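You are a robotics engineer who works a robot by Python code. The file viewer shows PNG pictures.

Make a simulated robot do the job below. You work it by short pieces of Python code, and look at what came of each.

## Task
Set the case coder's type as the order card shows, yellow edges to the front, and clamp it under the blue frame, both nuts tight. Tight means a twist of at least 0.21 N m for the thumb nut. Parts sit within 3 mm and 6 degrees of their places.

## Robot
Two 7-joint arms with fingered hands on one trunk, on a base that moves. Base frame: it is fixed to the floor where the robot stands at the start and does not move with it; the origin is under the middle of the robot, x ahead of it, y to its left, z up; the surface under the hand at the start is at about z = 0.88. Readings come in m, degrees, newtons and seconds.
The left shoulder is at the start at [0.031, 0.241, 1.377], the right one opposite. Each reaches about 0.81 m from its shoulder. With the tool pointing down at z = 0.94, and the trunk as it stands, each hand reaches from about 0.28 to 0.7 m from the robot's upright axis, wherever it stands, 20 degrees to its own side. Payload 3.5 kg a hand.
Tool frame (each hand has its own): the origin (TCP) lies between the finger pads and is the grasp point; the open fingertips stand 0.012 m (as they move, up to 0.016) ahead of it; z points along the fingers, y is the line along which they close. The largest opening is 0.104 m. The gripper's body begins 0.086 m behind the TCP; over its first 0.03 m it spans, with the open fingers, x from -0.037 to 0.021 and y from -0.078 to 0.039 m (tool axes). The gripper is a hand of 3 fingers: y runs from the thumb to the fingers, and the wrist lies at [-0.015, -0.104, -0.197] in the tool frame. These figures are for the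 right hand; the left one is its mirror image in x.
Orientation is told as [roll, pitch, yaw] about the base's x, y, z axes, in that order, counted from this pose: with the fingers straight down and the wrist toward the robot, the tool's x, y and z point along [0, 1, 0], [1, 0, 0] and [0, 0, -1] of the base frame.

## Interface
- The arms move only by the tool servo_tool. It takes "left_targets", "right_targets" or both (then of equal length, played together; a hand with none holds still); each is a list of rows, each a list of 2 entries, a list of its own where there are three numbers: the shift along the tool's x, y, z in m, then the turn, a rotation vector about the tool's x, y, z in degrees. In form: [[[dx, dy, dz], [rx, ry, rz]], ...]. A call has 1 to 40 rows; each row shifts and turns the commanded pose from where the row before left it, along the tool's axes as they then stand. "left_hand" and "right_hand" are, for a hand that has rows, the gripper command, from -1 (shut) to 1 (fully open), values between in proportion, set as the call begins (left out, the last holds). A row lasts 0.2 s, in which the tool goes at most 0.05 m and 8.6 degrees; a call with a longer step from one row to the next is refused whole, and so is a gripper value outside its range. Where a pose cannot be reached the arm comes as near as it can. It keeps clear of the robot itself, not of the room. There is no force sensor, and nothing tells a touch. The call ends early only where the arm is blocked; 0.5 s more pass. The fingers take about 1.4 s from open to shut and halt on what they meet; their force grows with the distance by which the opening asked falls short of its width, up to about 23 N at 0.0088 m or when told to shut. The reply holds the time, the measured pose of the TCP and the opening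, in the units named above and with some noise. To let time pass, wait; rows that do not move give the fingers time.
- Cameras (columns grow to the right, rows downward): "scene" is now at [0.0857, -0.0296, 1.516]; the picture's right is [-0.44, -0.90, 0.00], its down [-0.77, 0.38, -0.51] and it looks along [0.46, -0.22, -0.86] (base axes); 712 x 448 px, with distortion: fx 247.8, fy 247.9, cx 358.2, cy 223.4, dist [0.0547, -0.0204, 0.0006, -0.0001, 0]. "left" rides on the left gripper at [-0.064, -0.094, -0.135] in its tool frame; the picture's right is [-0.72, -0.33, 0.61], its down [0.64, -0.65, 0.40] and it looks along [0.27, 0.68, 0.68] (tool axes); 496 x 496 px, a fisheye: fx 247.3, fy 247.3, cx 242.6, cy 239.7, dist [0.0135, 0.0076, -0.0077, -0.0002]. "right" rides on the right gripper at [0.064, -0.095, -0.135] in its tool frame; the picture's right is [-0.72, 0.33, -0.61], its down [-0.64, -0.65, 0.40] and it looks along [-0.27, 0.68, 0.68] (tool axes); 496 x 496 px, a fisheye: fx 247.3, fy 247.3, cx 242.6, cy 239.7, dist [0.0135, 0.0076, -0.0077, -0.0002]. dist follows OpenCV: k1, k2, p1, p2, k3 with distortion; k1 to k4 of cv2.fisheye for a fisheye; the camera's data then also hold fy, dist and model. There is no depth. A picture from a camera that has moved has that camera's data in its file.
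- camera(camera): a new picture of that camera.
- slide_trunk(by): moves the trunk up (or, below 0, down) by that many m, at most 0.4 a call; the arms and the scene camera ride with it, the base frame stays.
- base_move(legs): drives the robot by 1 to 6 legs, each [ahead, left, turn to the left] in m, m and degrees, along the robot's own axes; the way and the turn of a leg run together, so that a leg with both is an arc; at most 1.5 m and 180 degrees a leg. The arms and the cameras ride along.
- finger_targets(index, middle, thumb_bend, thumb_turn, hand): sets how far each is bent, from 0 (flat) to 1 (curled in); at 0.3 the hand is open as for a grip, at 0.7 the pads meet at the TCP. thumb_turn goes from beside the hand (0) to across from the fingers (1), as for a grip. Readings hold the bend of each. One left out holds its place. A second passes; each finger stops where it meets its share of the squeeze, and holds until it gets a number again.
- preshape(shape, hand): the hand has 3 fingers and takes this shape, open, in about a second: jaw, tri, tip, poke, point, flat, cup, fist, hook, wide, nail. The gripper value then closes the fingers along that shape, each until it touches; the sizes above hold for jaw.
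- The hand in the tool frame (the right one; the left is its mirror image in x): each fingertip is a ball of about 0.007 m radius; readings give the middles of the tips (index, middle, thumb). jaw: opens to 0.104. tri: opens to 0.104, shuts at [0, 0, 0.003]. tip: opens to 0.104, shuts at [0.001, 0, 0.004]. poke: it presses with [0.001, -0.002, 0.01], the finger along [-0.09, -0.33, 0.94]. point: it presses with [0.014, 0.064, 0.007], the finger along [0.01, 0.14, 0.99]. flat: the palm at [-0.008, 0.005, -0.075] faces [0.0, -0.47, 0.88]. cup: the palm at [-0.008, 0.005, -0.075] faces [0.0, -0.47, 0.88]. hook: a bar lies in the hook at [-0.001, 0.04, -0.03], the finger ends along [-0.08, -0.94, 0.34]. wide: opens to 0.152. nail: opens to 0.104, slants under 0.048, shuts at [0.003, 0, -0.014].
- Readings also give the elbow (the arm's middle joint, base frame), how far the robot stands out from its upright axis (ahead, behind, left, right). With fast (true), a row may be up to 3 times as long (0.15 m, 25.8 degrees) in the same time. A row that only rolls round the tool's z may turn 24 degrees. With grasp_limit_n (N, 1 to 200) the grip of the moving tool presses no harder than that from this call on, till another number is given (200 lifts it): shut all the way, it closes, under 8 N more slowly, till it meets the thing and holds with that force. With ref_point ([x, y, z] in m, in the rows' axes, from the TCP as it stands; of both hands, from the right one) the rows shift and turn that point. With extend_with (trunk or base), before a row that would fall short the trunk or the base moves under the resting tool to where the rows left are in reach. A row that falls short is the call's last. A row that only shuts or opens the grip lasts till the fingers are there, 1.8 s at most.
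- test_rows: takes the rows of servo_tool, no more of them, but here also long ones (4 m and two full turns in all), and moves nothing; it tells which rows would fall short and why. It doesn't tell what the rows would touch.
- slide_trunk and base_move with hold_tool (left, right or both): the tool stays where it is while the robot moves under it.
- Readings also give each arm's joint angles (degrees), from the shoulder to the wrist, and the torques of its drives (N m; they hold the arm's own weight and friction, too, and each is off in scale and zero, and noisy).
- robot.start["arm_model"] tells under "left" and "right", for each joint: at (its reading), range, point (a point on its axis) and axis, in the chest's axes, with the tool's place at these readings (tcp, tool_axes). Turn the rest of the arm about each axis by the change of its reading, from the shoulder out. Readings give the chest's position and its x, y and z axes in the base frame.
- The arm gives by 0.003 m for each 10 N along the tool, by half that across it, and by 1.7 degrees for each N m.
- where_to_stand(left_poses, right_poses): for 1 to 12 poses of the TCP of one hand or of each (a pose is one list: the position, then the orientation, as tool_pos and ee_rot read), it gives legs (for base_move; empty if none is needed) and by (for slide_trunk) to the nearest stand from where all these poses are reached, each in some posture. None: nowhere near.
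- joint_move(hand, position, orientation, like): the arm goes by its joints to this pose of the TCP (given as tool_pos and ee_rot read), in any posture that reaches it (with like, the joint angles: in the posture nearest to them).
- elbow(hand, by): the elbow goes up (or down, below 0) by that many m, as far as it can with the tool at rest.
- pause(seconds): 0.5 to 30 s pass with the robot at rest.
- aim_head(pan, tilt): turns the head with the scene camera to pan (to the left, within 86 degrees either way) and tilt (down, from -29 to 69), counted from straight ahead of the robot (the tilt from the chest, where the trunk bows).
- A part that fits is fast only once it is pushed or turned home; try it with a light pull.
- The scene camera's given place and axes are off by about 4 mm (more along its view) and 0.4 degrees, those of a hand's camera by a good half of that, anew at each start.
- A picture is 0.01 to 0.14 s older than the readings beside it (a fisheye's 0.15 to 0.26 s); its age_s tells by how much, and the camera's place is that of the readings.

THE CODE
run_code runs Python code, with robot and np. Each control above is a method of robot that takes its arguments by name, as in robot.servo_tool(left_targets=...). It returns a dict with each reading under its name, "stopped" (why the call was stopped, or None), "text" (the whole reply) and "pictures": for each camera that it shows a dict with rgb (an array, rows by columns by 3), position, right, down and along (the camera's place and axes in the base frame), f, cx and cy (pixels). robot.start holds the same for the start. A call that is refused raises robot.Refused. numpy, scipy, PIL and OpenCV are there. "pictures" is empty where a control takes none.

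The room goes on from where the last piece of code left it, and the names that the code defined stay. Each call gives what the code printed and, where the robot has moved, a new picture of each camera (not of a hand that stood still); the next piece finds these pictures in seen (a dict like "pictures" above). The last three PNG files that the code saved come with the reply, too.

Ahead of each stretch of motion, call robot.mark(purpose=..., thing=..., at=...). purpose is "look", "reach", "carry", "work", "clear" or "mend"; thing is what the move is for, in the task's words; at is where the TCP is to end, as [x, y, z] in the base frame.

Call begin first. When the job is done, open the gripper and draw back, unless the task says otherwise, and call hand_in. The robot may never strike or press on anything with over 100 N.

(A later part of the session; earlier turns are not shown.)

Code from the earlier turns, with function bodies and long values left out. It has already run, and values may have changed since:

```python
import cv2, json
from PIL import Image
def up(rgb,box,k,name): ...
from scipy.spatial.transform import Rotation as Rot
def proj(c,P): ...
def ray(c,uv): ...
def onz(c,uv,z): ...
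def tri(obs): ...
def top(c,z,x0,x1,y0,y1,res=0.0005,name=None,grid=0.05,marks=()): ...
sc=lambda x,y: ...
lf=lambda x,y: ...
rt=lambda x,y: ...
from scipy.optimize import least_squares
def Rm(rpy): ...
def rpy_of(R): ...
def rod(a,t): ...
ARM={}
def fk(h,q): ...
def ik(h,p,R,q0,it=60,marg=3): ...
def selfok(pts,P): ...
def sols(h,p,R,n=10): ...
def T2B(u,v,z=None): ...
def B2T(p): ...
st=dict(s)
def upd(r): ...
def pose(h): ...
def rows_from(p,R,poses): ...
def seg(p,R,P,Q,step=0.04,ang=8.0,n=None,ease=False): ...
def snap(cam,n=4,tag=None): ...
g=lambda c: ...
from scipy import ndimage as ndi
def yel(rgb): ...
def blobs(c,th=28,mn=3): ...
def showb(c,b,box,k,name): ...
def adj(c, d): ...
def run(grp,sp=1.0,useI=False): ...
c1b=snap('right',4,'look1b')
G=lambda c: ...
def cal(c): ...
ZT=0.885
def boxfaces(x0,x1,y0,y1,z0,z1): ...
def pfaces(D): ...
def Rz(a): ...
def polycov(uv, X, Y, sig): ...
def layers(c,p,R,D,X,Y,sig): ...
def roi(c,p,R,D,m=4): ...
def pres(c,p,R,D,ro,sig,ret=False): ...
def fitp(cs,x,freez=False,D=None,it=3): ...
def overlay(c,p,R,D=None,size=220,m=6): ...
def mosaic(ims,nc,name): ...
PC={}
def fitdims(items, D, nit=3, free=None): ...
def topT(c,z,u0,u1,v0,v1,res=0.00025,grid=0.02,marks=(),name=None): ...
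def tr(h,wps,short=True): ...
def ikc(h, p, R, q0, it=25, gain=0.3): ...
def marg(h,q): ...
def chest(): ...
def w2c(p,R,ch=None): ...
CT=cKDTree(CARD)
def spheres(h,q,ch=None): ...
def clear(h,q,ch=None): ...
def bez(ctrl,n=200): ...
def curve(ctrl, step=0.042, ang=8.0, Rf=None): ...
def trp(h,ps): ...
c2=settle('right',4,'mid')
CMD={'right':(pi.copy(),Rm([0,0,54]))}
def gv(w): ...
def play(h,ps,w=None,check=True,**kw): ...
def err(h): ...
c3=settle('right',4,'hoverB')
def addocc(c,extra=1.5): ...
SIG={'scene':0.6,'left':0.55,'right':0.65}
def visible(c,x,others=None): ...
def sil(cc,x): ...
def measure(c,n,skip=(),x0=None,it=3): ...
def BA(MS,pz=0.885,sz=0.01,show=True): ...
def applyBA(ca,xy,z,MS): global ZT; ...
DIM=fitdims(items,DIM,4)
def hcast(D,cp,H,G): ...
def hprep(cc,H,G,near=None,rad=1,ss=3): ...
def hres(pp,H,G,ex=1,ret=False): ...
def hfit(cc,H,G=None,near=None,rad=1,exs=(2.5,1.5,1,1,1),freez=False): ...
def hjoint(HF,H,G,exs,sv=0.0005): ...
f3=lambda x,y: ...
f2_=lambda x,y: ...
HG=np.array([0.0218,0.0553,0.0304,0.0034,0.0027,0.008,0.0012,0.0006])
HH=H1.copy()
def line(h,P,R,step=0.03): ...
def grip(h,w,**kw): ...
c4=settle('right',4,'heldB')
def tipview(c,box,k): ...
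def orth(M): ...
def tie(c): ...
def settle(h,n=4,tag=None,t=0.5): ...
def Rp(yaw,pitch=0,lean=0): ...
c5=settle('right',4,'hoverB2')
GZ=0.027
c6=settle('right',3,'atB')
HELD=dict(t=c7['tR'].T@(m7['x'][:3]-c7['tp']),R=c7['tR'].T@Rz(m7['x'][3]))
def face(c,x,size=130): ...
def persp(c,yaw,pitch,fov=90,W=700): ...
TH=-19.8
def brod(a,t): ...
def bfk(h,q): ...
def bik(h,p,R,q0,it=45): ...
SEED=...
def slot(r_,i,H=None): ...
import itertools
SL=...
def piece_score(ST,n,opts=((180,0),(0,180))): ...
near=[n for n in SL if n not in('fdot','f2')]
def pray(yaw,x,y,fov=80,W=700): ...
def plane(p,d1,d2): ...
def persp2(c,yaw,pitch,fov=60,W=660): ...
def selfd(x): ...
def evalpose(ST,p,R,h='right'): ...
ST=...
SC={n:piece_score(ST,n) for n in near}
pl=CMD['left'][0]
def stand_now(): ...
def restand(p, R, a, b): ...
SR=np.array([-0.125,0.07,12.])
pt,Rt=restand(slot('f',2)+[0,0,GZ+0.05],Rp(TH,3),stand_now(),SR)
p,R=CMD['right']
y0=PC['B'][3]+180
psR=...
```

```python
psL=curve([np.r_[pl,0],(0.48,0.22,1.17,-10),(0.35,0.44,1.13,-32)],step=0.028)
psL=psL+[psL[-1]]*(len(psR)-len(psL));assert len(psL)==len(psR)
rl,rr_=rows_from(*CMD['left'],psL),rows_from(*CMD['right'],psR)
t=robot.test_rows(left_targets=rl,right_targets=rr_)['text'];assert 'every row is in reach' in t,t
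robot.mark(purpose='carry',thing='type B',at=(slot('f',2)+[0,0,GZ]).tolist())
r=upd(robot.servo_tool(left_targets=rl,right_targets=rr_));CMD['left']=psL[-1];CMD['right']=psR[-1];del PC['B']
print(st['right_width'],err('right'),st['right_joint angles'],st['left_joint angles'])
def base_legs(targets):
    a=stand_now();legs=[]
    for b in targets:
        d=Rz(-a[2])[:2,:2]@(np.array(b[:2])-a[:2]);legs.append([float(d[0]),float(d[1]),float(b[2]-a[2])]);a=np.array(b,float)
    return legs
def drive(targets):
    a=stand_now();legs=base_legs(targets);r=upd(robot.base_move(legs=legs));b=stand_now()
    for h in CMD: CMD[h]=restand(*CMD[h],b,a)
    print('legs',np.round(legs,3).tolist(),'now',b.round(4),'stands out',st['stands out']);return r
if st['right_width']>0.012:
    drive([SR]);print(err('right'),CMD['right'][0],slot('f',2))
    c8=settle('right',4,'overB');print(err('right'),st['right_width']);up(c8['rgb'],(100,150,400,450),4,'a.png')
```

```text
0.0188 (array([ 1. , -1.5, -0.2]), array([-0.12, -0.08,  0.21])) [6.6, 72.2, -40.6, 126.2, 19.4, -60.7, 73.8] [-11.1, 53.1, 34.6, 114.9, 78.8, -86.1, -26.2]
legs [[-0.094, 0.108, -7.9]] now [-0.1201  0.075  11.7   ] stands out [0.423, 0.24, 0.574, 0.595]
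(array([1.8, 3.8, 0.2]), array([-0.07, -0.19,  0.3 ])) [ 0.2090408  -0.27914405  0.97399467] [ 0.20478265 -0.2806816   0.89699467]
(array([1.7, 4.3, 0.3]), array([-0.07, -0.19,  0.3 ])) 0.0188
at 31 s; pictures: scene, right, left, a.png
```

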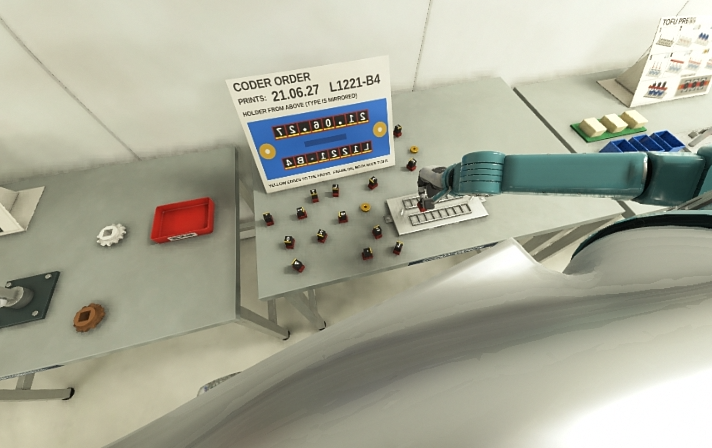

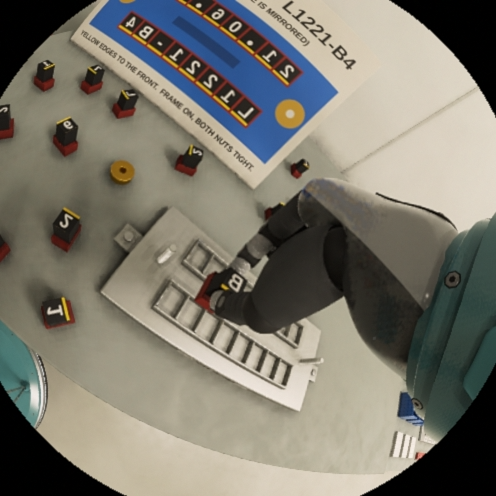

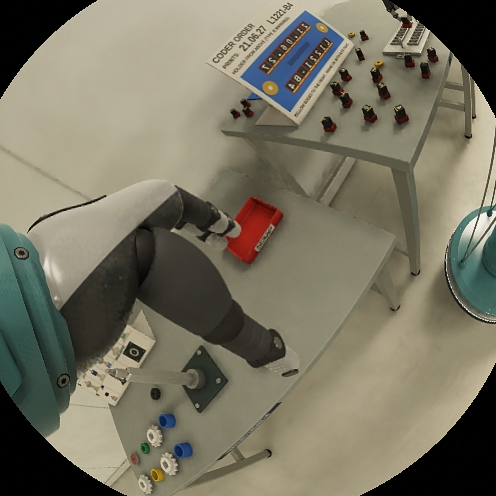

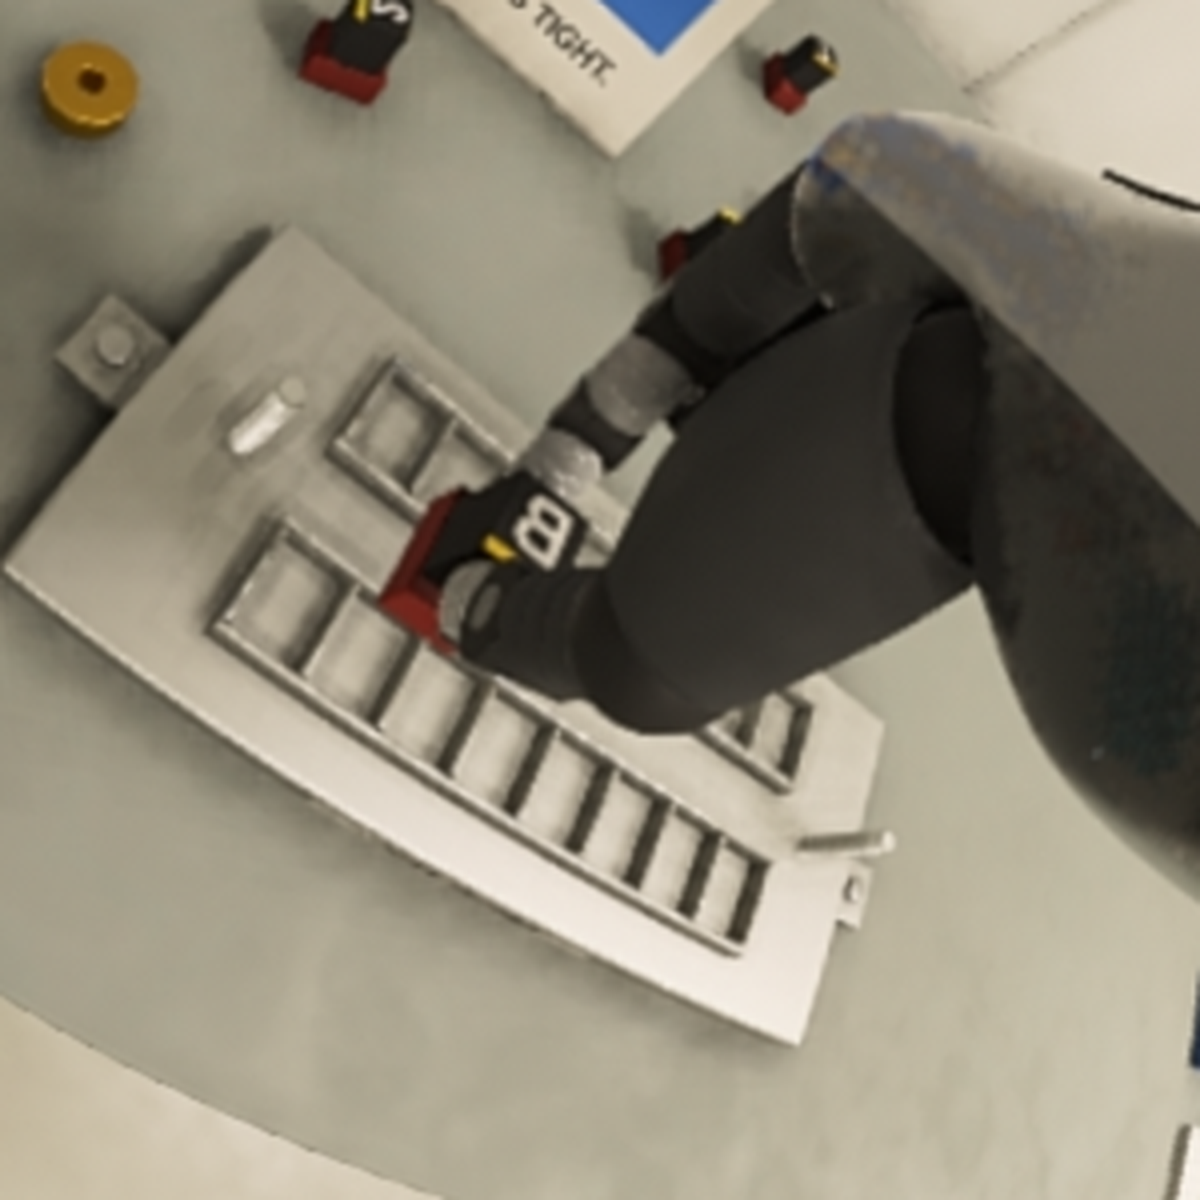

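```python
def fitheld(c,held,sig=(2.0,2.0,0.4,1.0,3.0,4.0),it=2):
    # held: pose of the piece in the tool frame; free: shift (mm) and turn (deg) about its grip point, tool axes
    cc=cal(c);t0_,R0_=held['t'],held['R'];gp=t0_+R0_@[0,0,0.023];d=np.zeros(6);sig=np.array(sig)
    def PR(d):
        Q=Rot.from_rotvec(np.radians(d[3:])).as_matrix();return gp+d[:3]*1e-3+Q@(t0_-gp),Q@R0_
    def W(d): t,R=PR(d);return c['tp']+c['tR']@t,c['tR']@R
    for ex in [1.6,1,1][-it:] if it<3 else [2.2,1.4,1]:
        ro=roi(cc,*W(d),DIM,m=2.5);d0=d.copy()
        o_=least_squares(lambda e:np.r_[pres(cc,*W(d0+e),DIM,ro,SIG[c['cam']]*ex),(d0+e)/sig*35],np.zeros(6),loss='soft_l1',f_scale=15,x_scale=np.array([1,1,1,3,3,3.]),max_nfev=20);d=d0+o_.x
    t,R=PR(d);return dict(t=t,R=R,d=d,e=np.sqrt(np.mean(o_.fun**2)),W=W(d),cc=cc)
def silW(cc,p,R,it=2):
    W=np.concatenate([f[0] for f in pfaces(DIM)])@R.T+p;uv=proj(cc,W);m=np.zeros(cc['rgb'].shape[:2],np.uint8)
    if (uv>-900).all(): cv2.fillConvexPoly(m,cv2.convexHull(uv.astype(np.float32)).round().astype(np.int32),1)
    return ndi.binary_dilation(m,iterations=it)
PLACED={}
def holder_in(c,H,heldW=None,near=None,rad=1,exs=(2.5,1.5,1,1,1),freez=False):
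    cc=cal(c);oc=cc['occ'].copy()
    if heldW is not None: oc|=silW(cc,*heldW,3)
    for k in PLACED: oc|=silW(cc,slot(*k,H),Rz(H[3]+180),4)
    cc['occ']=oc;return hfit(cc,H,near=near,rad=rad,exs=exs,freez=freez)
def hdraw(c,H,box,k,held=None,extra=()):
    cc=cal(c);im=cv2.resize(c['rgb'][box[1]:box[3],box[0]:box[2]],None,fx=k,fy=k,interpolation=cv2.INTER_CUBIC)
    def pl(W,col): cv2.polylines(im,[(((proj(cc,W)+.5-box[:2])*k-.5)*16).astype(np.int32)],True,col,1,cv2.LINE_AA,4)
    for r_ in 'bf':
        for i in range(1,9): pl(slot(r_,i,H)+np.array([[a*HG[2]/2,b*HG[0]/2,HG[5]] for a,b in[(1,1),(1,-1),(-1,-1),(-1,1)]])@Rz(H[3]).T,(255,0,255))
    for p,R in ([held] if held is not None else [])+list(extra):
        for v,n in pfaces(DIM):
            W=v@R.T+p
            if (R@n)@(cc['position']-W[0])>0: pl(W,(0,255,255))
    return im
fh=fitheld(c8,HELD,it=3);print(fh['d'].round(2),fh['e'],fh['W'][0],Rot.from_matrix(fh['W'][1]).as_euler('xyz',degrees=True))
for n in('2c','1f','6','2a','L'): print(n,((measure(c8,n)['x']-PC[n])*[1e3,1e3,1e3,1]).round(2))
H8,e,pp=holder_in(c8,HH,fh['W']);print(H8,((H8-HH)*[1e3,1e3,1e3,1]).round(2),e)
H8z,e,pp=holder_in(c8,H8,fh['W'],exs=(1,1,1,1),freez=True);print(((H8z-HH)*[1e3,1e3,1e3,1]).round(2),e)
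Image.fromarray(hdraw(c8,H8,np.array([140,225,310,400]),7,fh['W'])).save('a.png')
```

```text
[ 0.82 -1.24 -1.75  1.93 -0.54  0.55] 10.891462665969687 [ 0.20941874 -0.27377357  0.94877319] [  0.63161967  -1.74687921 160.95945998]
2c [-1.36 -0.16  0.   -0.22]
1f [-1.28 -0.88  0.   -1.17]
6 [-1.26  0.27  0.   -0.85]
2a [-1.11  0.03  0.   -1.77]
L [-1.4  -0.09  0.   -0.66]
[  0.21063643  -0.34112432   0.89699467 -19.81897735] [-1.71  0.2   0.   -0.03] 0.1072372863713711
[-2.57  0.35  0.07 -0.3 ] 0.0801082918982771
at 31 s; pictures: a.png
```

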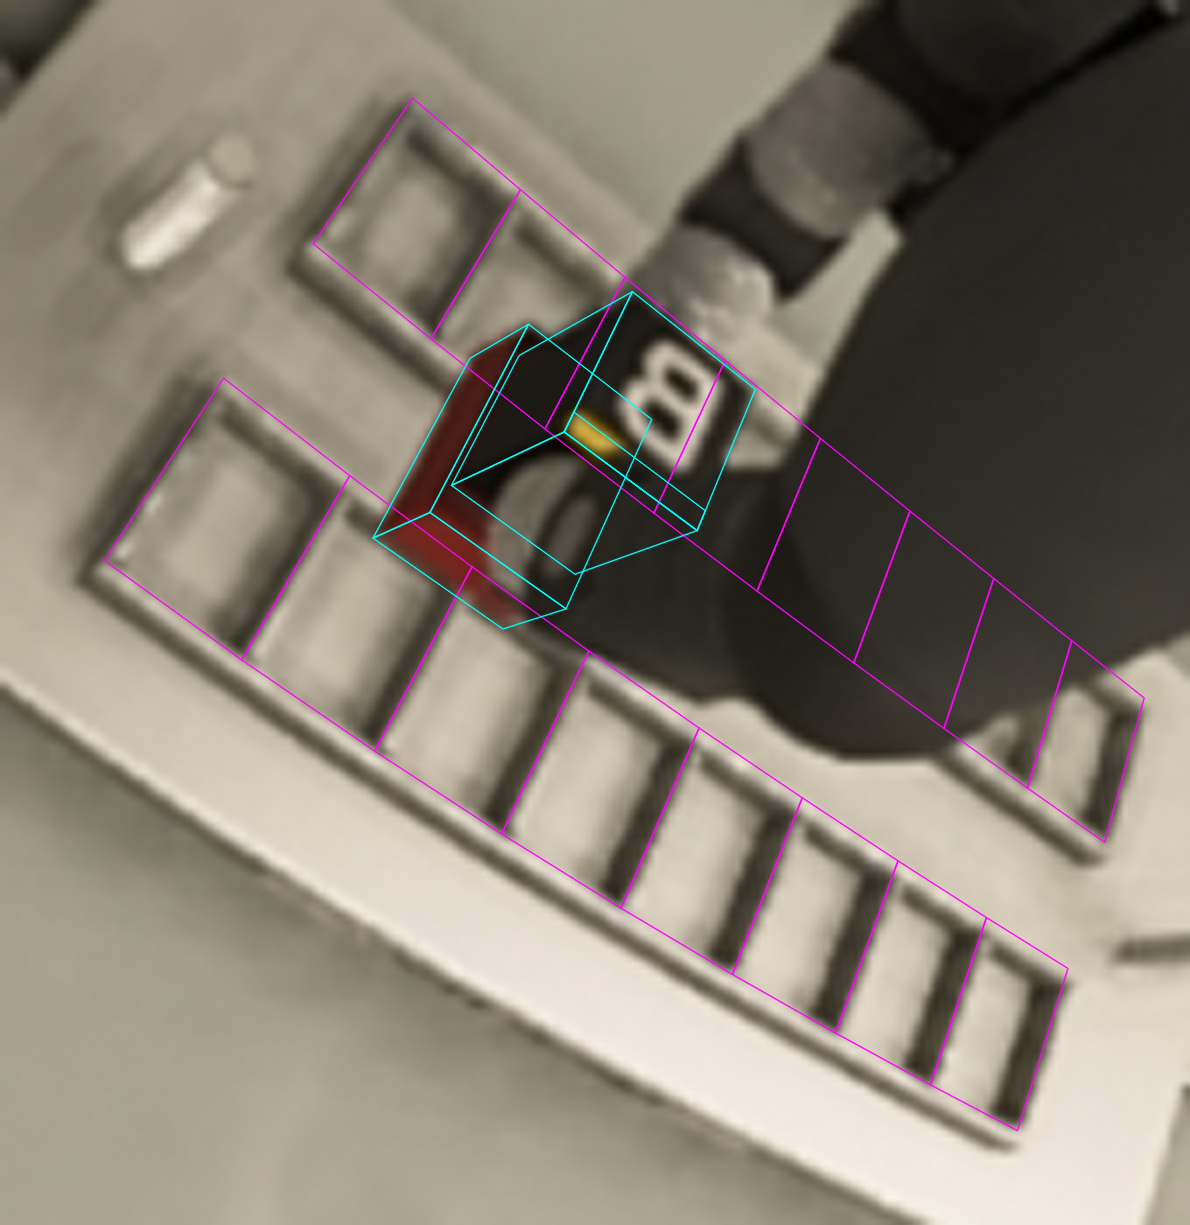

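```python
def rc(r): return np.sum(np.sqrt(1+(r/.12)**2))
def hfit(cc,H,G=None,near=None,rad=1,exs=(2.5,1.5,1,1),freez=False):
    G=HG if G is None else G;H=np.array(H,float);pp=hprep(cc,H,G,near,rad);E=np.array([[4e-4,0,0,0],[0,4e-4,0,0],[0,0,0,0.35]]+([[0,0,5e-4,0]] if freez else []))
    for ex in exs:
        r0=hres(pp,H,G,ex);J=np.stack([(hres(pp,H+e,G,ex)-hres(pp,H-e,G,ex))/2 for e in E],1);w=1/(1+(r0/.12)**2)**.25
        d=-np.linalg.lstsq(J*w[:,None],r0*w,rcond=None)[0]@E;ks=np.array([0,1.5,3,5.]);cs=np.array([rc(r0)]+[rc(hres(pp,H+k*d,G,ex)) for k in ks[1:]])
        a=np.polyfit(ks,cs,2);k=np.clip(-a[1]/2/a[0],0,5) if a[0]>0 else ks[cs.argmin()];H=H+k*d
    return H,np.sqrt(np.mean(r0**2)),pp
def hgeom(items,G,z,nit=5,free=(0,1,2,3,4,5,6,7)):
    # items: [cc,H]; each view its own x,y,yaw; common sizes and floor height fixed
    G=G.copy();EH=np.array([[4e-4,0,0,0],[0,4e-4,0,0],[0,0,0,0.35]]);EG=np.diag([1e-4,5e-4,5e-4,5e-4,5e-4,6e-4,6e-4,2.5e-4])[list(free)];nf=len(free)
    def fix(G): G=G.copy();G[7]=np.clip(G[7],1e-4,min(G[3],G[4])/2-1e-4);G[6]=max(G[6],7e-4);return G
    for it in range(nit):
        N=nf+3*len(items);AA=np.eye(N)*1e-3;bb=np.zeros(N);pps=[]
        for i,(cc,H) in enumerate(items):
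            pp=hprep(cc,H,G);pps.append(pp);r0=hres(pp,H,G);J=np.zeros((len(r0),N))
            J[:,:nf]=np.stack([(hres(pp,H,G+e)-hres(pp,H,G-e))/2 for e in EG],1);J[:,nf+3*i:nf+3*i+3]=np.stack([(hres(pp,H+e,G)-hres(pp,H-e,G))/2 for e in EH],1)
            w=1/(1+(r0/.12)**2)**.25;J*=w[:,None];AA+=J.T@J;bb+=J.T@(r0*w)
        d=-np.linalg.solve(AA,bb);ks=[0,1.5,3,5]
        cs=[sum(rc(hres(pp,H+k*d[nf+3*i:nf+3*i+3]@EH,fix(G+k*d[:nf]@EG))) for i,(pp,(cc,H)) in enumerate(zip(pps,items))) for k in ks];k=ks[int(np.argmin(cs))]
        G=fix(G+k*d[:nf]@EG)
        for i,itm in enumerate(items): itm[1]=itm[1]+k*d[nf+3*i:nf+3*i+3]@EH
        print(k,round(min(cs)),(G*1e3).round(2),[((h_-HH)*[1e3,1e3,0,1])[[0,1,3]].round(1).tolist() for _,h_ in items])
        if k==0: break
    return G
cc8=cal(c8);cc8['occ']=cc8['occ']|silW(cc8,*fh['W'],3)
items=[[cal(c2),HH.copy()],[cal(c5),HH.copy()],[cc8,H8z*[1,1,0,1]+[0,0,HH[2],0]]]
G2=hgeom(items,np.array([0.0218,0.0553,0.0304,0.0036,0.003,0.008,0.0025,0.0004]),HH[2],6)
pp=hprep(cc8,items[2][1],G2);im=np.hstack([pp['I']*pp['w'],hres(pp,items[2][1],G2,ret=True)]);up(np.clip(im*170,0,255).astype(np.uint8),(0,0,im.shape[1],im.shape[0]),4,'a.png')
```

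```text
3 34340 [21.88 55.31 30.41  3.53  3.93  7.81  1.04  0.64] [[-0.6, 0.5, -0.3], [-0.4, -0.3, 0.0], [-2.6, 0.3, -0.2]]
1.5 33827 [21.87 55.5  30.53  3.81  4.28  7.69  0.7   0.84] [[-0.5, 0.4, -0.1], [-0.7, -0.5, -0.0], [-2.6, 0.4, -0.3]]
1.5 33640 [21.88 55.57 30.6   4.04  4.73  7.67  0.7   0.95] [[-0.7, 0.5, -0.1], [-0.9, -0.5, 0.1], [-2.4, 0.5, -0.3]]
1.5 33605 [21.89 55.61 30.62  4.09  5.02  7.59  0.7   0.94] [[-0.6, 0.4, -0.1], [-1.1, -0.5, 0.1], [-2.4, 0.5, -0.3]]
1.5 33586 [21.88 55.61 30.61  4.1   5.12  7.68  0.7   0.94] [[-0.6, 0.4, -0.1], [-1.1, -0.6, 0.1], [-2.4, 0.6, -0.3]]
1.5 33602 [21.88 55.62 30.61  3.99  5.19  7.62  0.7   0.93] [[-0.6, 0.4, -0.1], [-1.2, -0.5, 0.2], [-2.4, 0.6, -0.3]]
at 31 s; pictures: a.png
```

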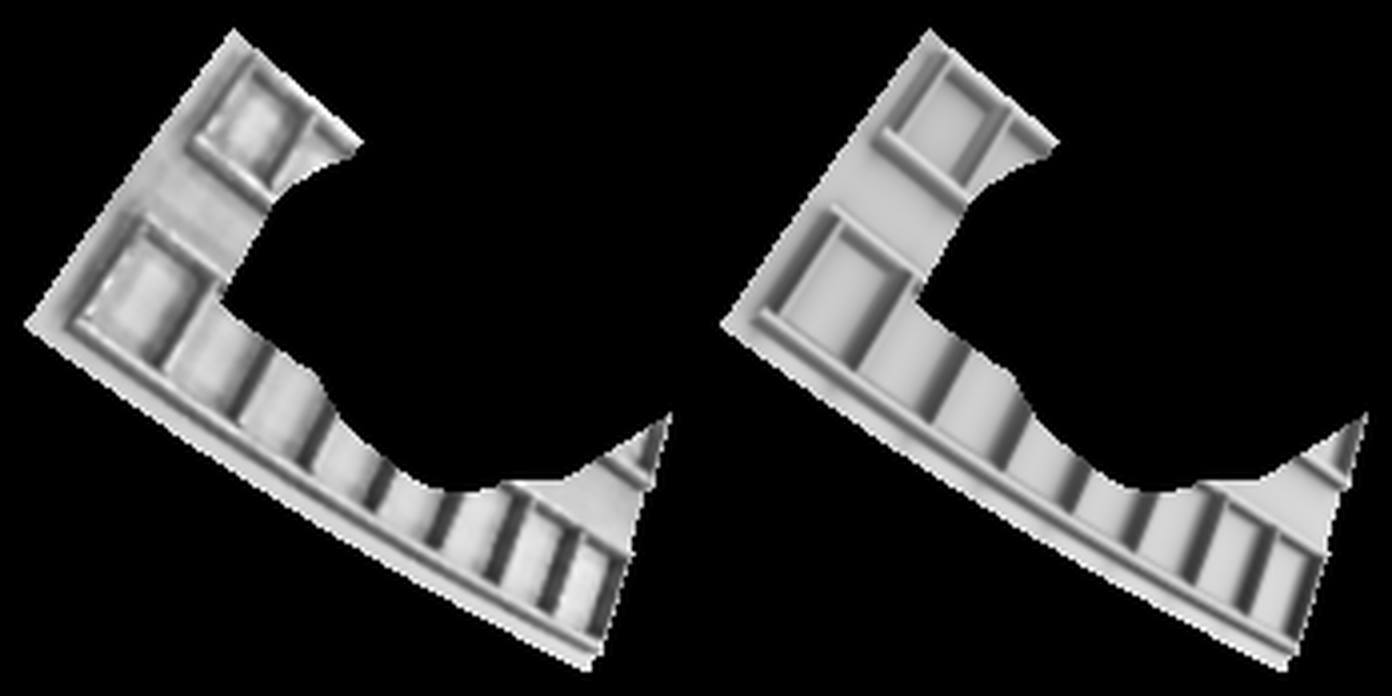

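```python
PL=np.array([0.0590,0.1335])  # half depth, half length of the plate
def edgeobs(cc,H,PLh,rng_=0.003,z=0.0):
    I=cc['rgb'].astype(np.float32).mean(2);out=[];d=np.arange(-rng_-.0012,rng_+.00121,0.0001);Rh=Rz(H[3])
    oc=cc['occ']
    for ax,sg in((0,1),(0,-1),(1,1),(1,-1)):
        L=PLh[1-ax]-0.008
        for s0 in np.linspace(-L,L,int(2*L/0.009)+1):
            if ax==1 and abs(s0)<0.022: continue
            P=np.zeros((len(d),9,3));P[...,ax]=(sg*(PLh[ax]+d))[:,None];P[...,1-ax]=s0+np.linspace(-.004,.004,9);P[...,2]=z
            uv=proj(cc,P@Rh.T+H[:3])
            if (uv<1).any() or (uv>494).any() or (np.hypot(uv[...,0]-cc['cx'],uv[...,1]-cc['cy'])>260).any(): continue
            if oc[uv[...,1].round().astype(int),uv[...,0].round().astype(int)].any(): continue
            pr=cv2.remap(I,uv[...,0].astype(np.float32),uv[...,1].astype(np.float32),cv2.INTER_CUBIC).mean(1);gq=-ndi.gaussian_filter1d(pr,2.5,order=1)
            k=np.where(np.abs(d)<=rng_)[0];i=k[gq[k].argmax()]
            pxmm=np.linalg.norm(uv[-1,4]-uv[0,4])/(d[-1]-d[0])/1e3
            if i in(k[0],k[-1]) or gq[i]*10/pxmm<7: continue
            out.append((ax,sg,s0,PLh[ax]+d[i],pxmm,gq[i]*10/pxmm))
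    return np.array(out)
def edgefit(cc,H,PLh=None,freesize=False,its=(0.003,0.0015),freez=False):
    PLh=(PL if PLh is None else PLh).copy();H=np.array(H,float)
    for rg in its:
        E=edgeobs(cc,H,PLh,rg);ax=E[:,0].astype(int);sg=E[:,1];s0=E[:,2];y=E[:,3]-PLh[ax];cp=Rz(H[3]).T@(cc['position']-H[:3])
        J=np.stack([(ax==0)*sg,(ax==1)*sg,np.where(ax==0,-s0,s0)*sg,(ax==0)*1.,(ax==1)*1.,(PLh[ax]-sg*cp[ax])/cp[2]],1);use=[0,1,2]+([3,4] if freesize else [])+([5] if freez else [])
        J=J[:,use];w=np.minimum(E[:,4],1.5)
        for _ in range(6):
            x=np.linalg.solve((J*w[:,None]).T@(J*w[:,None])+1e-6*np.eye(len(use)),(J*w[:,None]).T@(y*w));r_=y-J@x;w=np.minimum(E[:,4],1.5)/np.sqrt(1+(r_/3e-4)**2)
        X=np.zeros(6);X[use]=x;H[:2]+=Rz(H[3])[:2,:2]@X[:2];H[3]+=np.degrees(X[2]);PLh+=X[3:5];H[2]+=X[5]
    return H,PLh,{(int(a),int(b)):(int(((ax==a)&(sg==b)).sum()),round(float(np.median(r_[(ax==a)&(sg==b)])*1e3),2),round(float(r_[(ax==a)&(sg==b)].std()*1e3),2)) for a,b in{(a,b) for a,b in zip(ax,sg)}}
for nm,cc,Hr in(('c2',cal(c2),items[0][1]),('c3',cal(c3),HH),('c5',cal(c5),items[1][1]),('c8',cc8,items[2][1])):
    He,pl_,inf=edgefit(cc,Hr,freesize=True);print(nm,'edge-rib',(Rz(Hr[3]).T@(He-Hr)[:3]*1e3).round(2),(He-Hr)[3].round(2),(pl_*1e3).round(2),inf)
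ims=[topT(cc8,HH[2],0.245,0.385,-0.41,-0.09,res=0.00025,marks=[np.array([B2T(items[2][1][:2]+Rz(items[2][1][3])[:2,:2]@(PL*k)) for k in[(1,1),(1,-1),(-1,-1),(-1,1)]])]),topT(cc8,HH[2]+.008,0.245,0.385,-0.41,-0.09,res=0.00025,marks=[B2T(slot(r_,i,items[2][1]))[:2] for r_ in 'bf' for i in range(1,9)])]
mosaic(ims,1,'a.png')
```

```text
c2 edge-rib [-0.27 -1.04  0.  ] -0.19 [ 60.99 132.46] {(0, 1): (28, -0.02, 0.25), (1, 1): (8, -0.02, 0.21), (0, -1): (13, 0.03, 0.29)}
c3 edge-rib [ 0.91 -0.01  0.  ] -0.22 [ 60.75 133.51] {(0, 1): (27, 0.01, 0.31), (0, -1): (18, -0.04, 0.39), (1, -1): (6, -0.01, 0.12)}
c5 edge-rib [ 1.59 -0.5   0.  ] -0.16 [ 61.02 134.  ] {(0, 1): (19, -0.02, 0.37), (0, -1): (17, -0.07, 0.53), (1, -1): (8, -0.03, 0.12)}
c8 edge-rib [-0.55 -1.19  0.  ] 0.11 [ 60.8  133.56] {(0, 1): (10, -0.01, 0.13), (1, 1): (8, 0.02, 0.28), (0, -1): (28, -0.01, 0.1), (1, -1): (8, 0.02, 0.1)}
at 31 s; pictures: a.png
```

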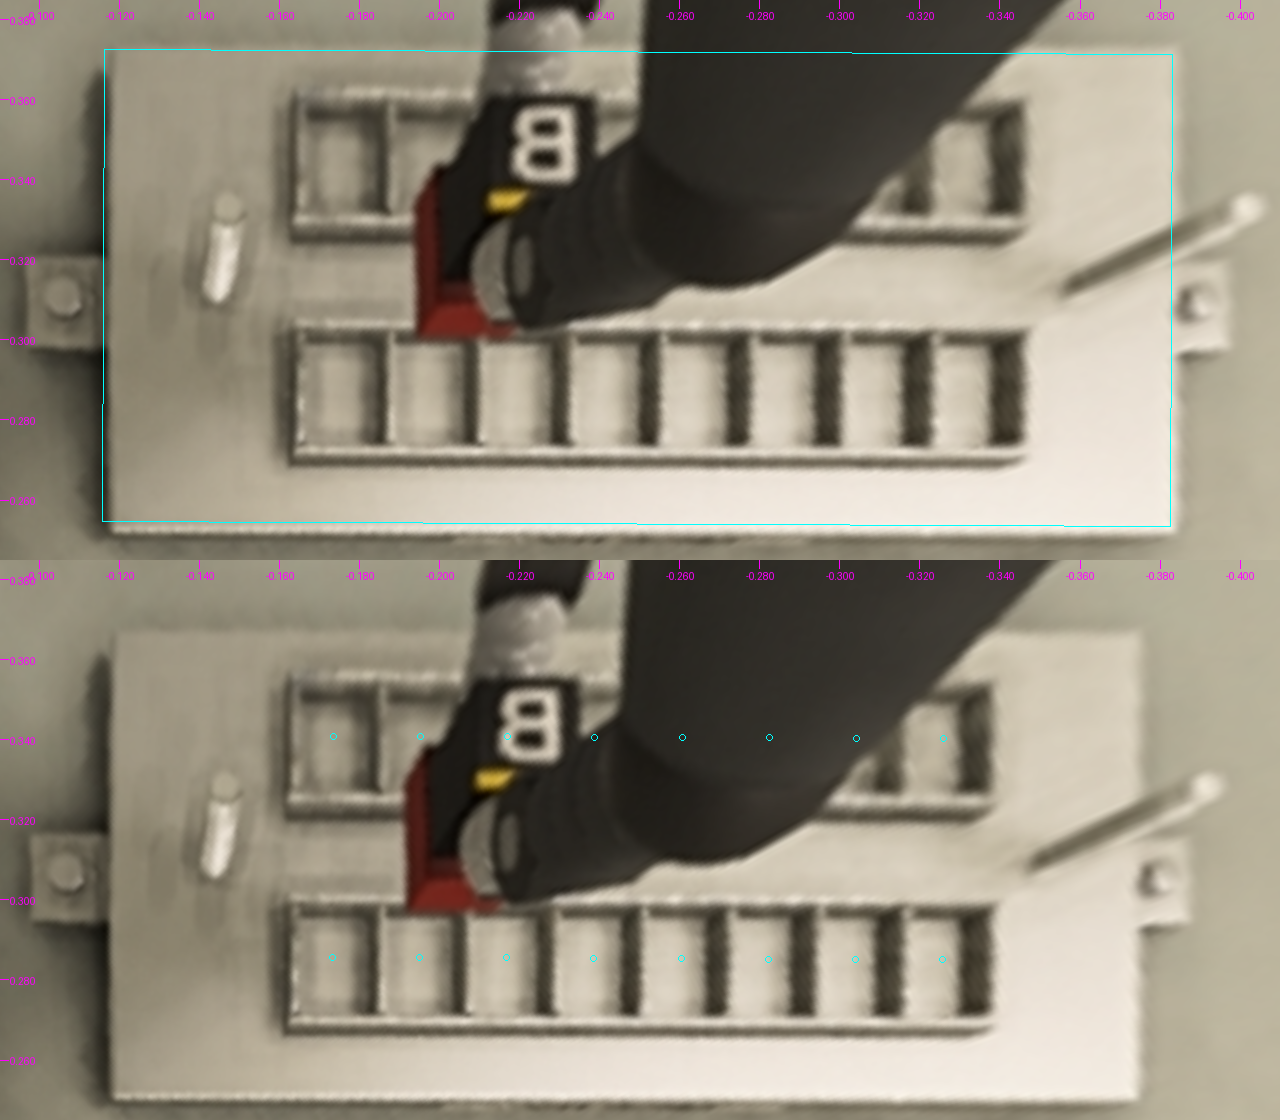

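```python
HH[2]=0.8961;HG[:]=[0.02185,0.0555,0.0306,0.0036,0.003,0.009,0.002,0.0005]
H8,PL,inf=edgefit(cc8,np.r_[items[2][1][:2],HH[2],items[2][1][3]],np.array([0.061,0.1338]),freesize=True);print(H8,PL,inf)
SH=(2.0,2.0,0.02,1.5,3.0,4.0)
def holder_in(c,H,heldW=None,its=(0.004,0.0015,0.0012)):
    cc=cal(c);oc=cc['occ'].copy()
    if heldW is not None: oc|=silW(cc,*heldW,2)
    for k in PLACED: oc|=silW(cc,slot(*k,H),Rz(H[3]+180),3)
    for x in PC.values(): oc|=silW(cc,x[:3],Rz(x[3]),3)
    cc['occ']=oc;H,_,inf=edgefit(cc,H,its=its);return H,inf
def tool_for(held,p,R):
    # tool pose that puts the held piece at (p,R)
    Q=R@held['R'].T;return p-Q@held['t'],Q
def rebase(h): CMD[h]=pose(h)
def eul(R): return Rot.from_matrix(R).as_euler('xyz',degrees=True).round(2)
fh=fitheld(c8,HELD,SH,it=3);print(fh['d'].round(2),fh['e'],eul(fh['W'][1]))
HW=H8.copy()
rebase('right');P,Q=tool_for(fh,slot('f',2,HW)+[0,0,0.014],Rz(HW[3]+180));print(P,rpy_of(Q),CMD['right'][0])
play('right',[(P+[0,0,0.015],Q),(P+[0,0,0.003],Q),(P,Q)])
c9=settle('right',4,'lowB');fh=fitheld(c9,HELD,SH);H9,inf=holder_in(c9,HW,fh['W']);print(fh['d'].round(2),fh['e'],inf,err('right'))
print('piece in pocket axes',(Rz(H9[3]).T@(fh['W'][0]-slot('f',2,H9))*1e3).round(2),eul(Rz(H9[3]+180).T@fh['W'][1]),((H9-HW)*[1e3,1e3,1,1]).round(2))
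Image.fromarray(hdraw(c9,H9,np.array([140,215,310,390]),7,fh['W'])).save('a.png')
```

```text
[  0.2092989   -0.34233448   0.8961     -19.93694846] [0.06103618 0.13414205] {(0, 1): (10, -0.06, 0.16), (1, 1): (8, 0.03, 0.29), (0, -1): (29, 0.0, 0.08), (1, -1): (8, 0.03, 0.17)}
[ 0.16 -0.13 -0.    2.21 -0.23  0.44] 10.838141964339682 [  0.31  -2.02 161.06]
[ 0.20147955 -0.28154991  0.93743059] [  0.34430614   0.78791895 -20.8871052 ] [ 0.2107 -0.2748  0.9743]
[ 0.04 -0.04 -0.    1.63  1.9   2.01] 10.587782541812897 {(0, 1): (3, -0.12, 0.06), (1, 1): (8, -0.01, 0.26), (0, -1): (29, 0.02, 0.12), (1, -1): (8, 0.91, 0.34)} (array([-0.2, -1. ,  0.4]), array([0.07, 0.31, 0.39]))
piece in pocket axes [-0.17  0.82 14.38] [-2.03  0.27 -1.48] [ 0.36 -1.17  0.    0.22]
at 32 s; pictures: scene, right, a.png
```

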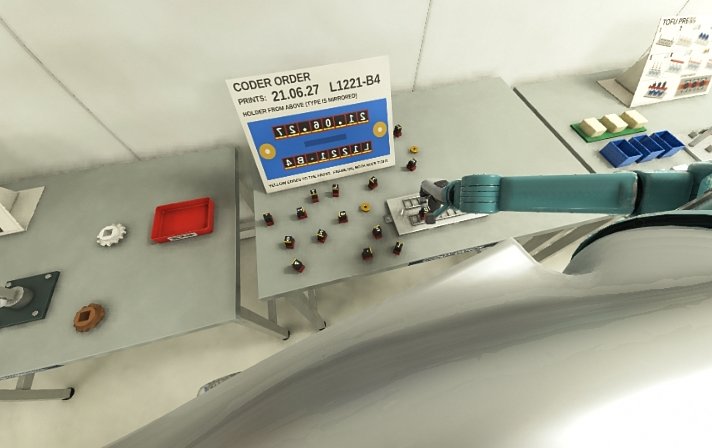

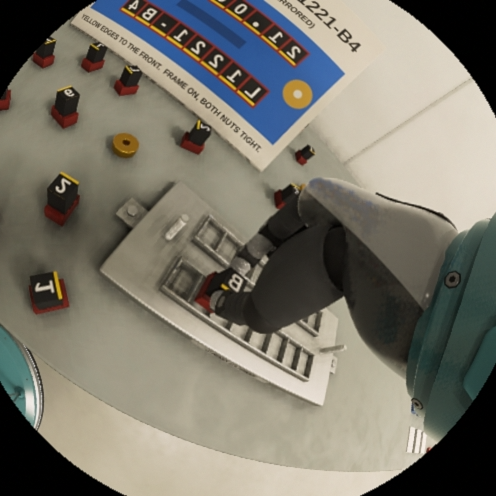

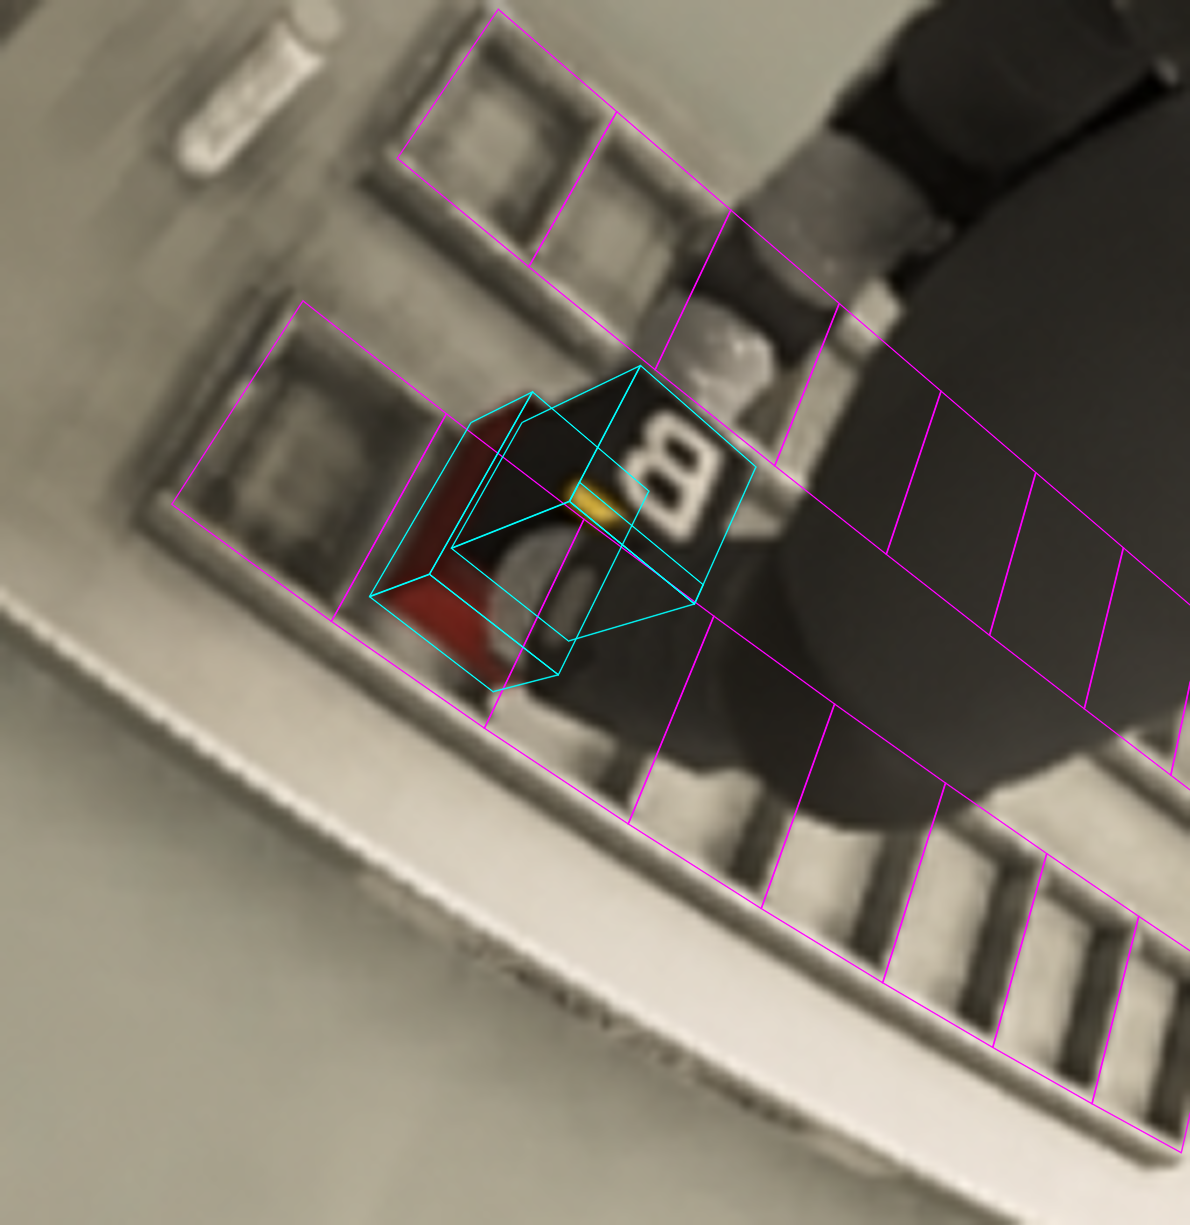

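```python
SH=(2.0,2.0,0.02,0.8,1.0,1.5)
fh=fitheld(c9,HELD,SH);print(fh['d'].round(2))
def corr(h,fh,H,sl,dz=0.0,tilt=0.0):
    # commanded pose that brings the held piece from where it is seen into the slot
    p,R=fh['W'];tp=slot(*sl,H)+[0,0,dz];rv=Rot.from_matrix(Rz(H[3]+180)@R.T).as_rotvec()*[tilt,tilt,1];Q=Rot.from_rotvec(rv).as_matrix()
    cp,cR=CMD[h];return tp+Q@(cp-p),Q@cR
P,Q=corr('right',fh,H9,('f',2));print((P-CMD['right'][0])*1e3,rpy_of(Q))
play('right',[(P+[0,0,0.012],Q),(P+[0,0,0.007],Q),(P+[0,0,0.002],Q),(P,Q)])
c10=settle('right',4,'inB');fh=fitheld(c10,HELD,(2,2,2,1.5,2,3));H10,inf=holder_in(c10,H9,fh['W']);print(fh['d'].round(2),fh['e'],inf,err('right'),st['right_width'],st['right_fingertips'])
fh=fitheld(c10,HELD,SH);print(fh['d'].round(2))
print('piece in pocket axes',(Rz(H10[3]).T@(fh['W'][0]-slot('f',2,H10))*1e3).round(2),eul(Rz(H10[3]+180).T@fh['W'][1]),((H10-H9)*[1e3,1e3,1,1]).round(2))
mosaic([hdraw(c10,H10,np.array([160,230,270,340]),6,fh['W']),cv2.resize(c10['rgb'][230:340,160:270],None,fx=6,fy=6,interpolation=cv2.INTER_CUBIC)],2,'a.png')
```

```text
[ 0.03 -0.03 -0.    1.58  1.85  1.93]
[ -0.13626772  -0.81654174 -14.37791908] [  0.34430614   0.78791895 -19.4852731 ]
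[-0.81  2.21  1.88 -0.1   0.23  1.26] 10.99358710098913 {(0, 1): (2, 0.66, 0.25), (1, 1): (8, 0.02, 0.27), (0, -1): (29, -0.0, 0.13), (1, -1): (6, 0.93, 0.25)} (array([ 0.8, -0.6,  1.2]), array([ 0.03,  0.21, -0.11])) 0.0189 [[0.0005, 0.0149, 0.0032], [-0.0079, -0.0033, -0.0586], [0.0009, -0.0142, 0.0021]]
[ 0.07  0.96  0.   -0.42  0.14  1.55]
piece in pocket axes [ 2.47 -0.55  0.87] [-0.26  2.42  0.01] [ 0.2   0.42  0.   -0.08]
at 34 s; pictures: scene, right, a.png
```

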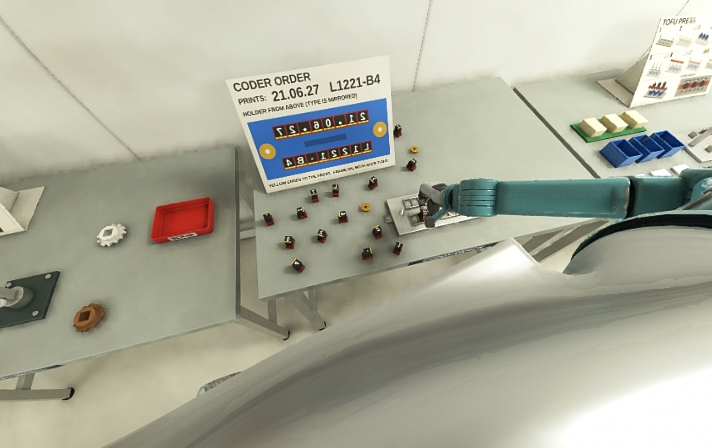

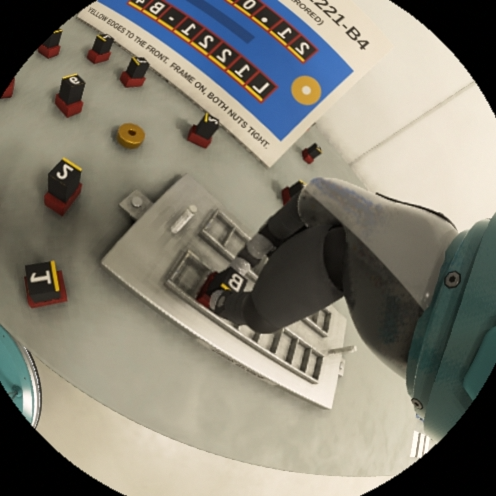

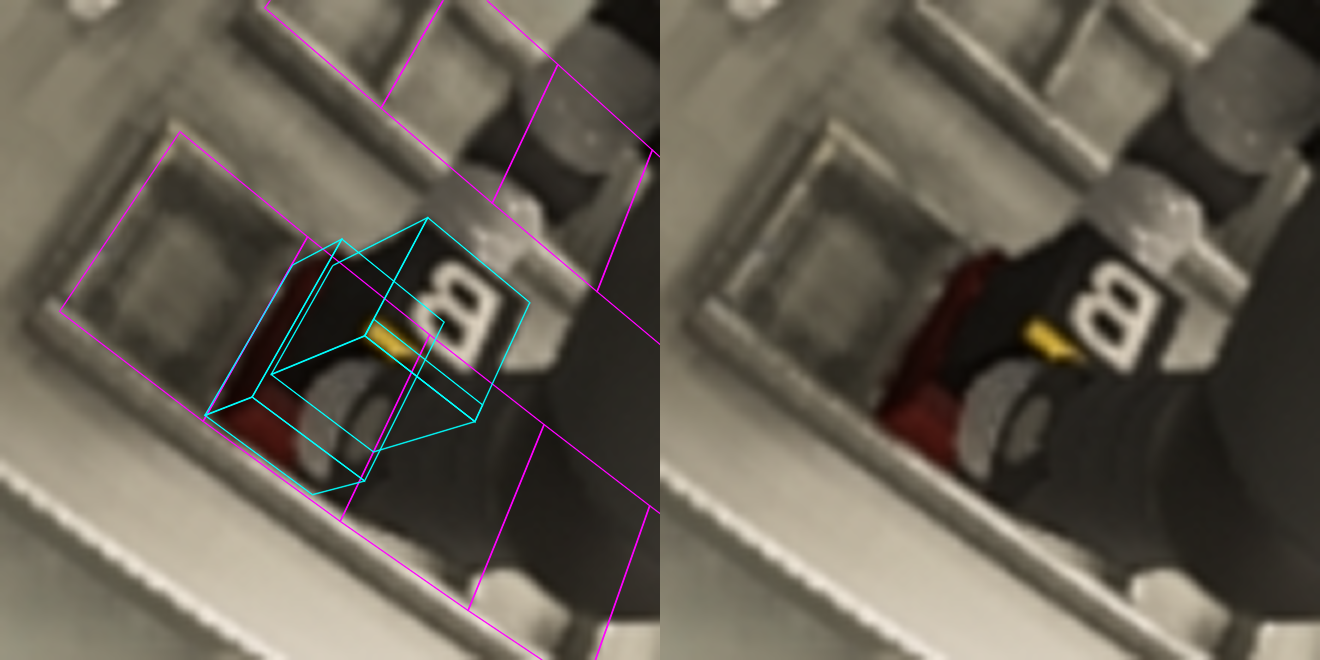

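```python
def heading(): return st['robot x, y, heading'][2]
def yawrel(R):
    y=np.degrees(np.arctan2(R[1,1],R[0,1]))-heading();return (y+125)%360-125
def transit(p0,R0,p1,R1,zc0,zc1,zt,via=None,step=0.042,ang=8.2,endstep=0.008,first=0.015):
    # straight up to zc0, arc over at zt, straight down from zc1
    y0,y1=yawrel(R0),yawrel(R1);E0=Rz(-(y0+heading()))@R0;E1=Rz(-(y1+heading()))@R1;rv=Rot.from_matrix(E1@E0.T).as_rotvec()
    a=np.r_[p0[:2],max(zc0,p0[2]),0];b=np.r_[p1[:2],max(zc1,p1[2]),1];t=np.linspace(0,1,300)
    L=np.linalg.norm(p1[:2]-p0[:2])+abs(y1-y0)*0.003;k=np.clip(0.035/max(L,1e-3),0.05,0.5)
    s_=t;xy=bez([p0[:2],p1[:2]] if via is None else [p0[:2],via,p1[:2]],300)
    f=lambda x:np.sqrt(np.clip(1-(1-np.clip(x/k,0,1))**2,0,1))
    z=zt-(zt-a[2])*(1-f(t))-(zt-b[2])*(1-f(1-t))
    C=np.vstack([np.r_[p0,0],np.c_[xy,z,s_],np.r_[p1,1]])
    C=np.vstack([np.linspace(C[0],C[1],30),C[2:-2],np.linspace(C[-2],C[-1],30)])
    d=np.diff(C,axis=0);dl=np.linalg.norm(d[:,:3],axis=1);cl=np.cumsum(dl)
    lim=np.minimum(step,np.minimum(first+cl*0.55,endstep*0.75+(cl[-1]-cl)*0.6))
    cost=np.maximum(dl/lim,d[:,3]*np.hypot(y1-y0,np.degrees(np.linalg.norm(rv)))/ang)+1e-9;S=np.r_[0,np.cumsum(cost)];n=int(np.ceil(S[-1]))
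    X=np.stack([np.interp(np.arange(1,n+1)/n*S[-1],S,C[:,i]) for i in range(4)],1)
    return [(x[:3],Rz(heading()+y0+(y1-y0)*x[3])@Rot.from_rotvec(rv*x[3]).as_matrix()@E0) for x in X]
def pathclear(h,ps):
    q=np.array(st[h+'_joint angles']);worst=(9,);c,Cx=chest();ws=9
    for P,Q in ps:
        q,ok=ik(h,*w2c(P,Q),q,marg=1);cl=clear(h,q)
        if cl[0]<worst[0]: worst=cl
        ws=min(ws,selfd((Cx.T@(P+Q@[0.068,-0.105,-0.145]-c))[None])[0]-0.028)
    return float(worst[0]),worst[1],'cam-trunk',round(float(ws),3)
def playlong(h,ps,w=None,**kw):
    cl=pathclear(h,ps)
    if cl[0]<0.008: raise RuntimeError(('card',cl))
    assert len(ps)<=40,len(ps)
    return play(h,ps,w,**kw),cl
GRIP={}
def pickpose(n,x=None):
    x=PC[n] if x is None else x;dy,lam,pit=GRIP[n];return np.r_[x[:2],ZT+GZ],Rp(x[3]+dy,pit,lam)
def release(h='right',w=0.027):
    robot.mark(purpose='clear',thing='type',at=(CMD[h][0]+[0,0,0.04]).tolist());grip(h,w)
def goto_pick(n,h='right',wopen=0.040,via=None,zt=0.968,hov=0.036):
    P,Q=pickpose(n);robot.mark(purpose='reach',thing='type '+LAB[n],at=P.tolist());p,R=CMD[h]
    ps=transit(p,R,P+[0,0,hov],Q,0.950,0.95,zt,via=via,endstep=0.012)
    # rise clear of the set type first, then open on the way
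    t=robot.test_rows(**{h+'_targets':rows_from(p,R,ps+[(P,Q)])})['text']
    if 'every row is in reach' not in t: raise RuntimeError(t)
    cl=pathclear(h,ps+[(P,Q)]);assert cl[0]>0.008,cl
    play(h,ps,w=wopen,check=False);c=settle(h,3,'hover'+n);m=measure(c,n,it=3)
    print(n,'rows',len(ps),cl,'seen-map',((m['x']-PC[n])*[1e3,1e3,0,1]).round(1),'e',round(m['e'],1),'err',err(h)[0],'q',st[h+'_joint angles'])
    return c,m
LAB={n:{'dot':'.','fdot':'.','dash':'-','f2':'2'}.get(n,n[0]) for n in SL}
GRIP.update({'1f':(180,0,0),'dash':(180,0,0),'2c':(180,0,0),'1l':(180,0,0),'L':(180,0,0),'4':(0,0,0),'2b':(0,0,0)})
HW=H10.copy();release();print(st['right_width']);PLACED[('f',2)]='B'
c,m=goto_pick('1f')
def placed_report(c,H=None):
    H,inf=holder_in(c,HW if H is None else H);cc=cal(c);out=[]
    for k in PLACED:
        oc=cc['occ'].copy()
        for k2 in PLACED:
            if k2!=k and np.linalg.norm(slot(*k2,H)-cc['position'])<np.linalg.norm(slot(*k,H)-cc['position']): oc|=silW(cc,slot(*k2,H),Rz(H[3]+180),2)
        out.append((k,dict(cc,occ=oc)))
    return H,out
Hc,inf=holder_in(c,HW);print(inf,((Hc-HW)*[1e3,1e3,1,1]).round(2))
mosaic([hdraw(c,Hc,np.array([0,0,496,496]),2,None,[(slot('f',2,Hc),Rz(Hc[3]+180)),(m['x'][:3],Rz(m['x'][3]))])],1,'a.png')
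```

```text
0.0288
1f rows 20 (0.187, 'fing', 'cam-trunk', 0.157) seen-map [ 0.5 -1.   0.  -0.6] e 5.2 err [ 2.   0.6 -0.6] q [38.0, 54.7, -63.3, 99.9, 95.9, -78.2, -97.4]
{(0, 1): (2, -0.19, 0.1), (1, 1): (8, 0.02, 0.08), (0, -1): (14, -0.01, 0.08)} [ 1.47 -0.15  0.   -0.02]
at 40 s; pictures: scene, right, a.png
```

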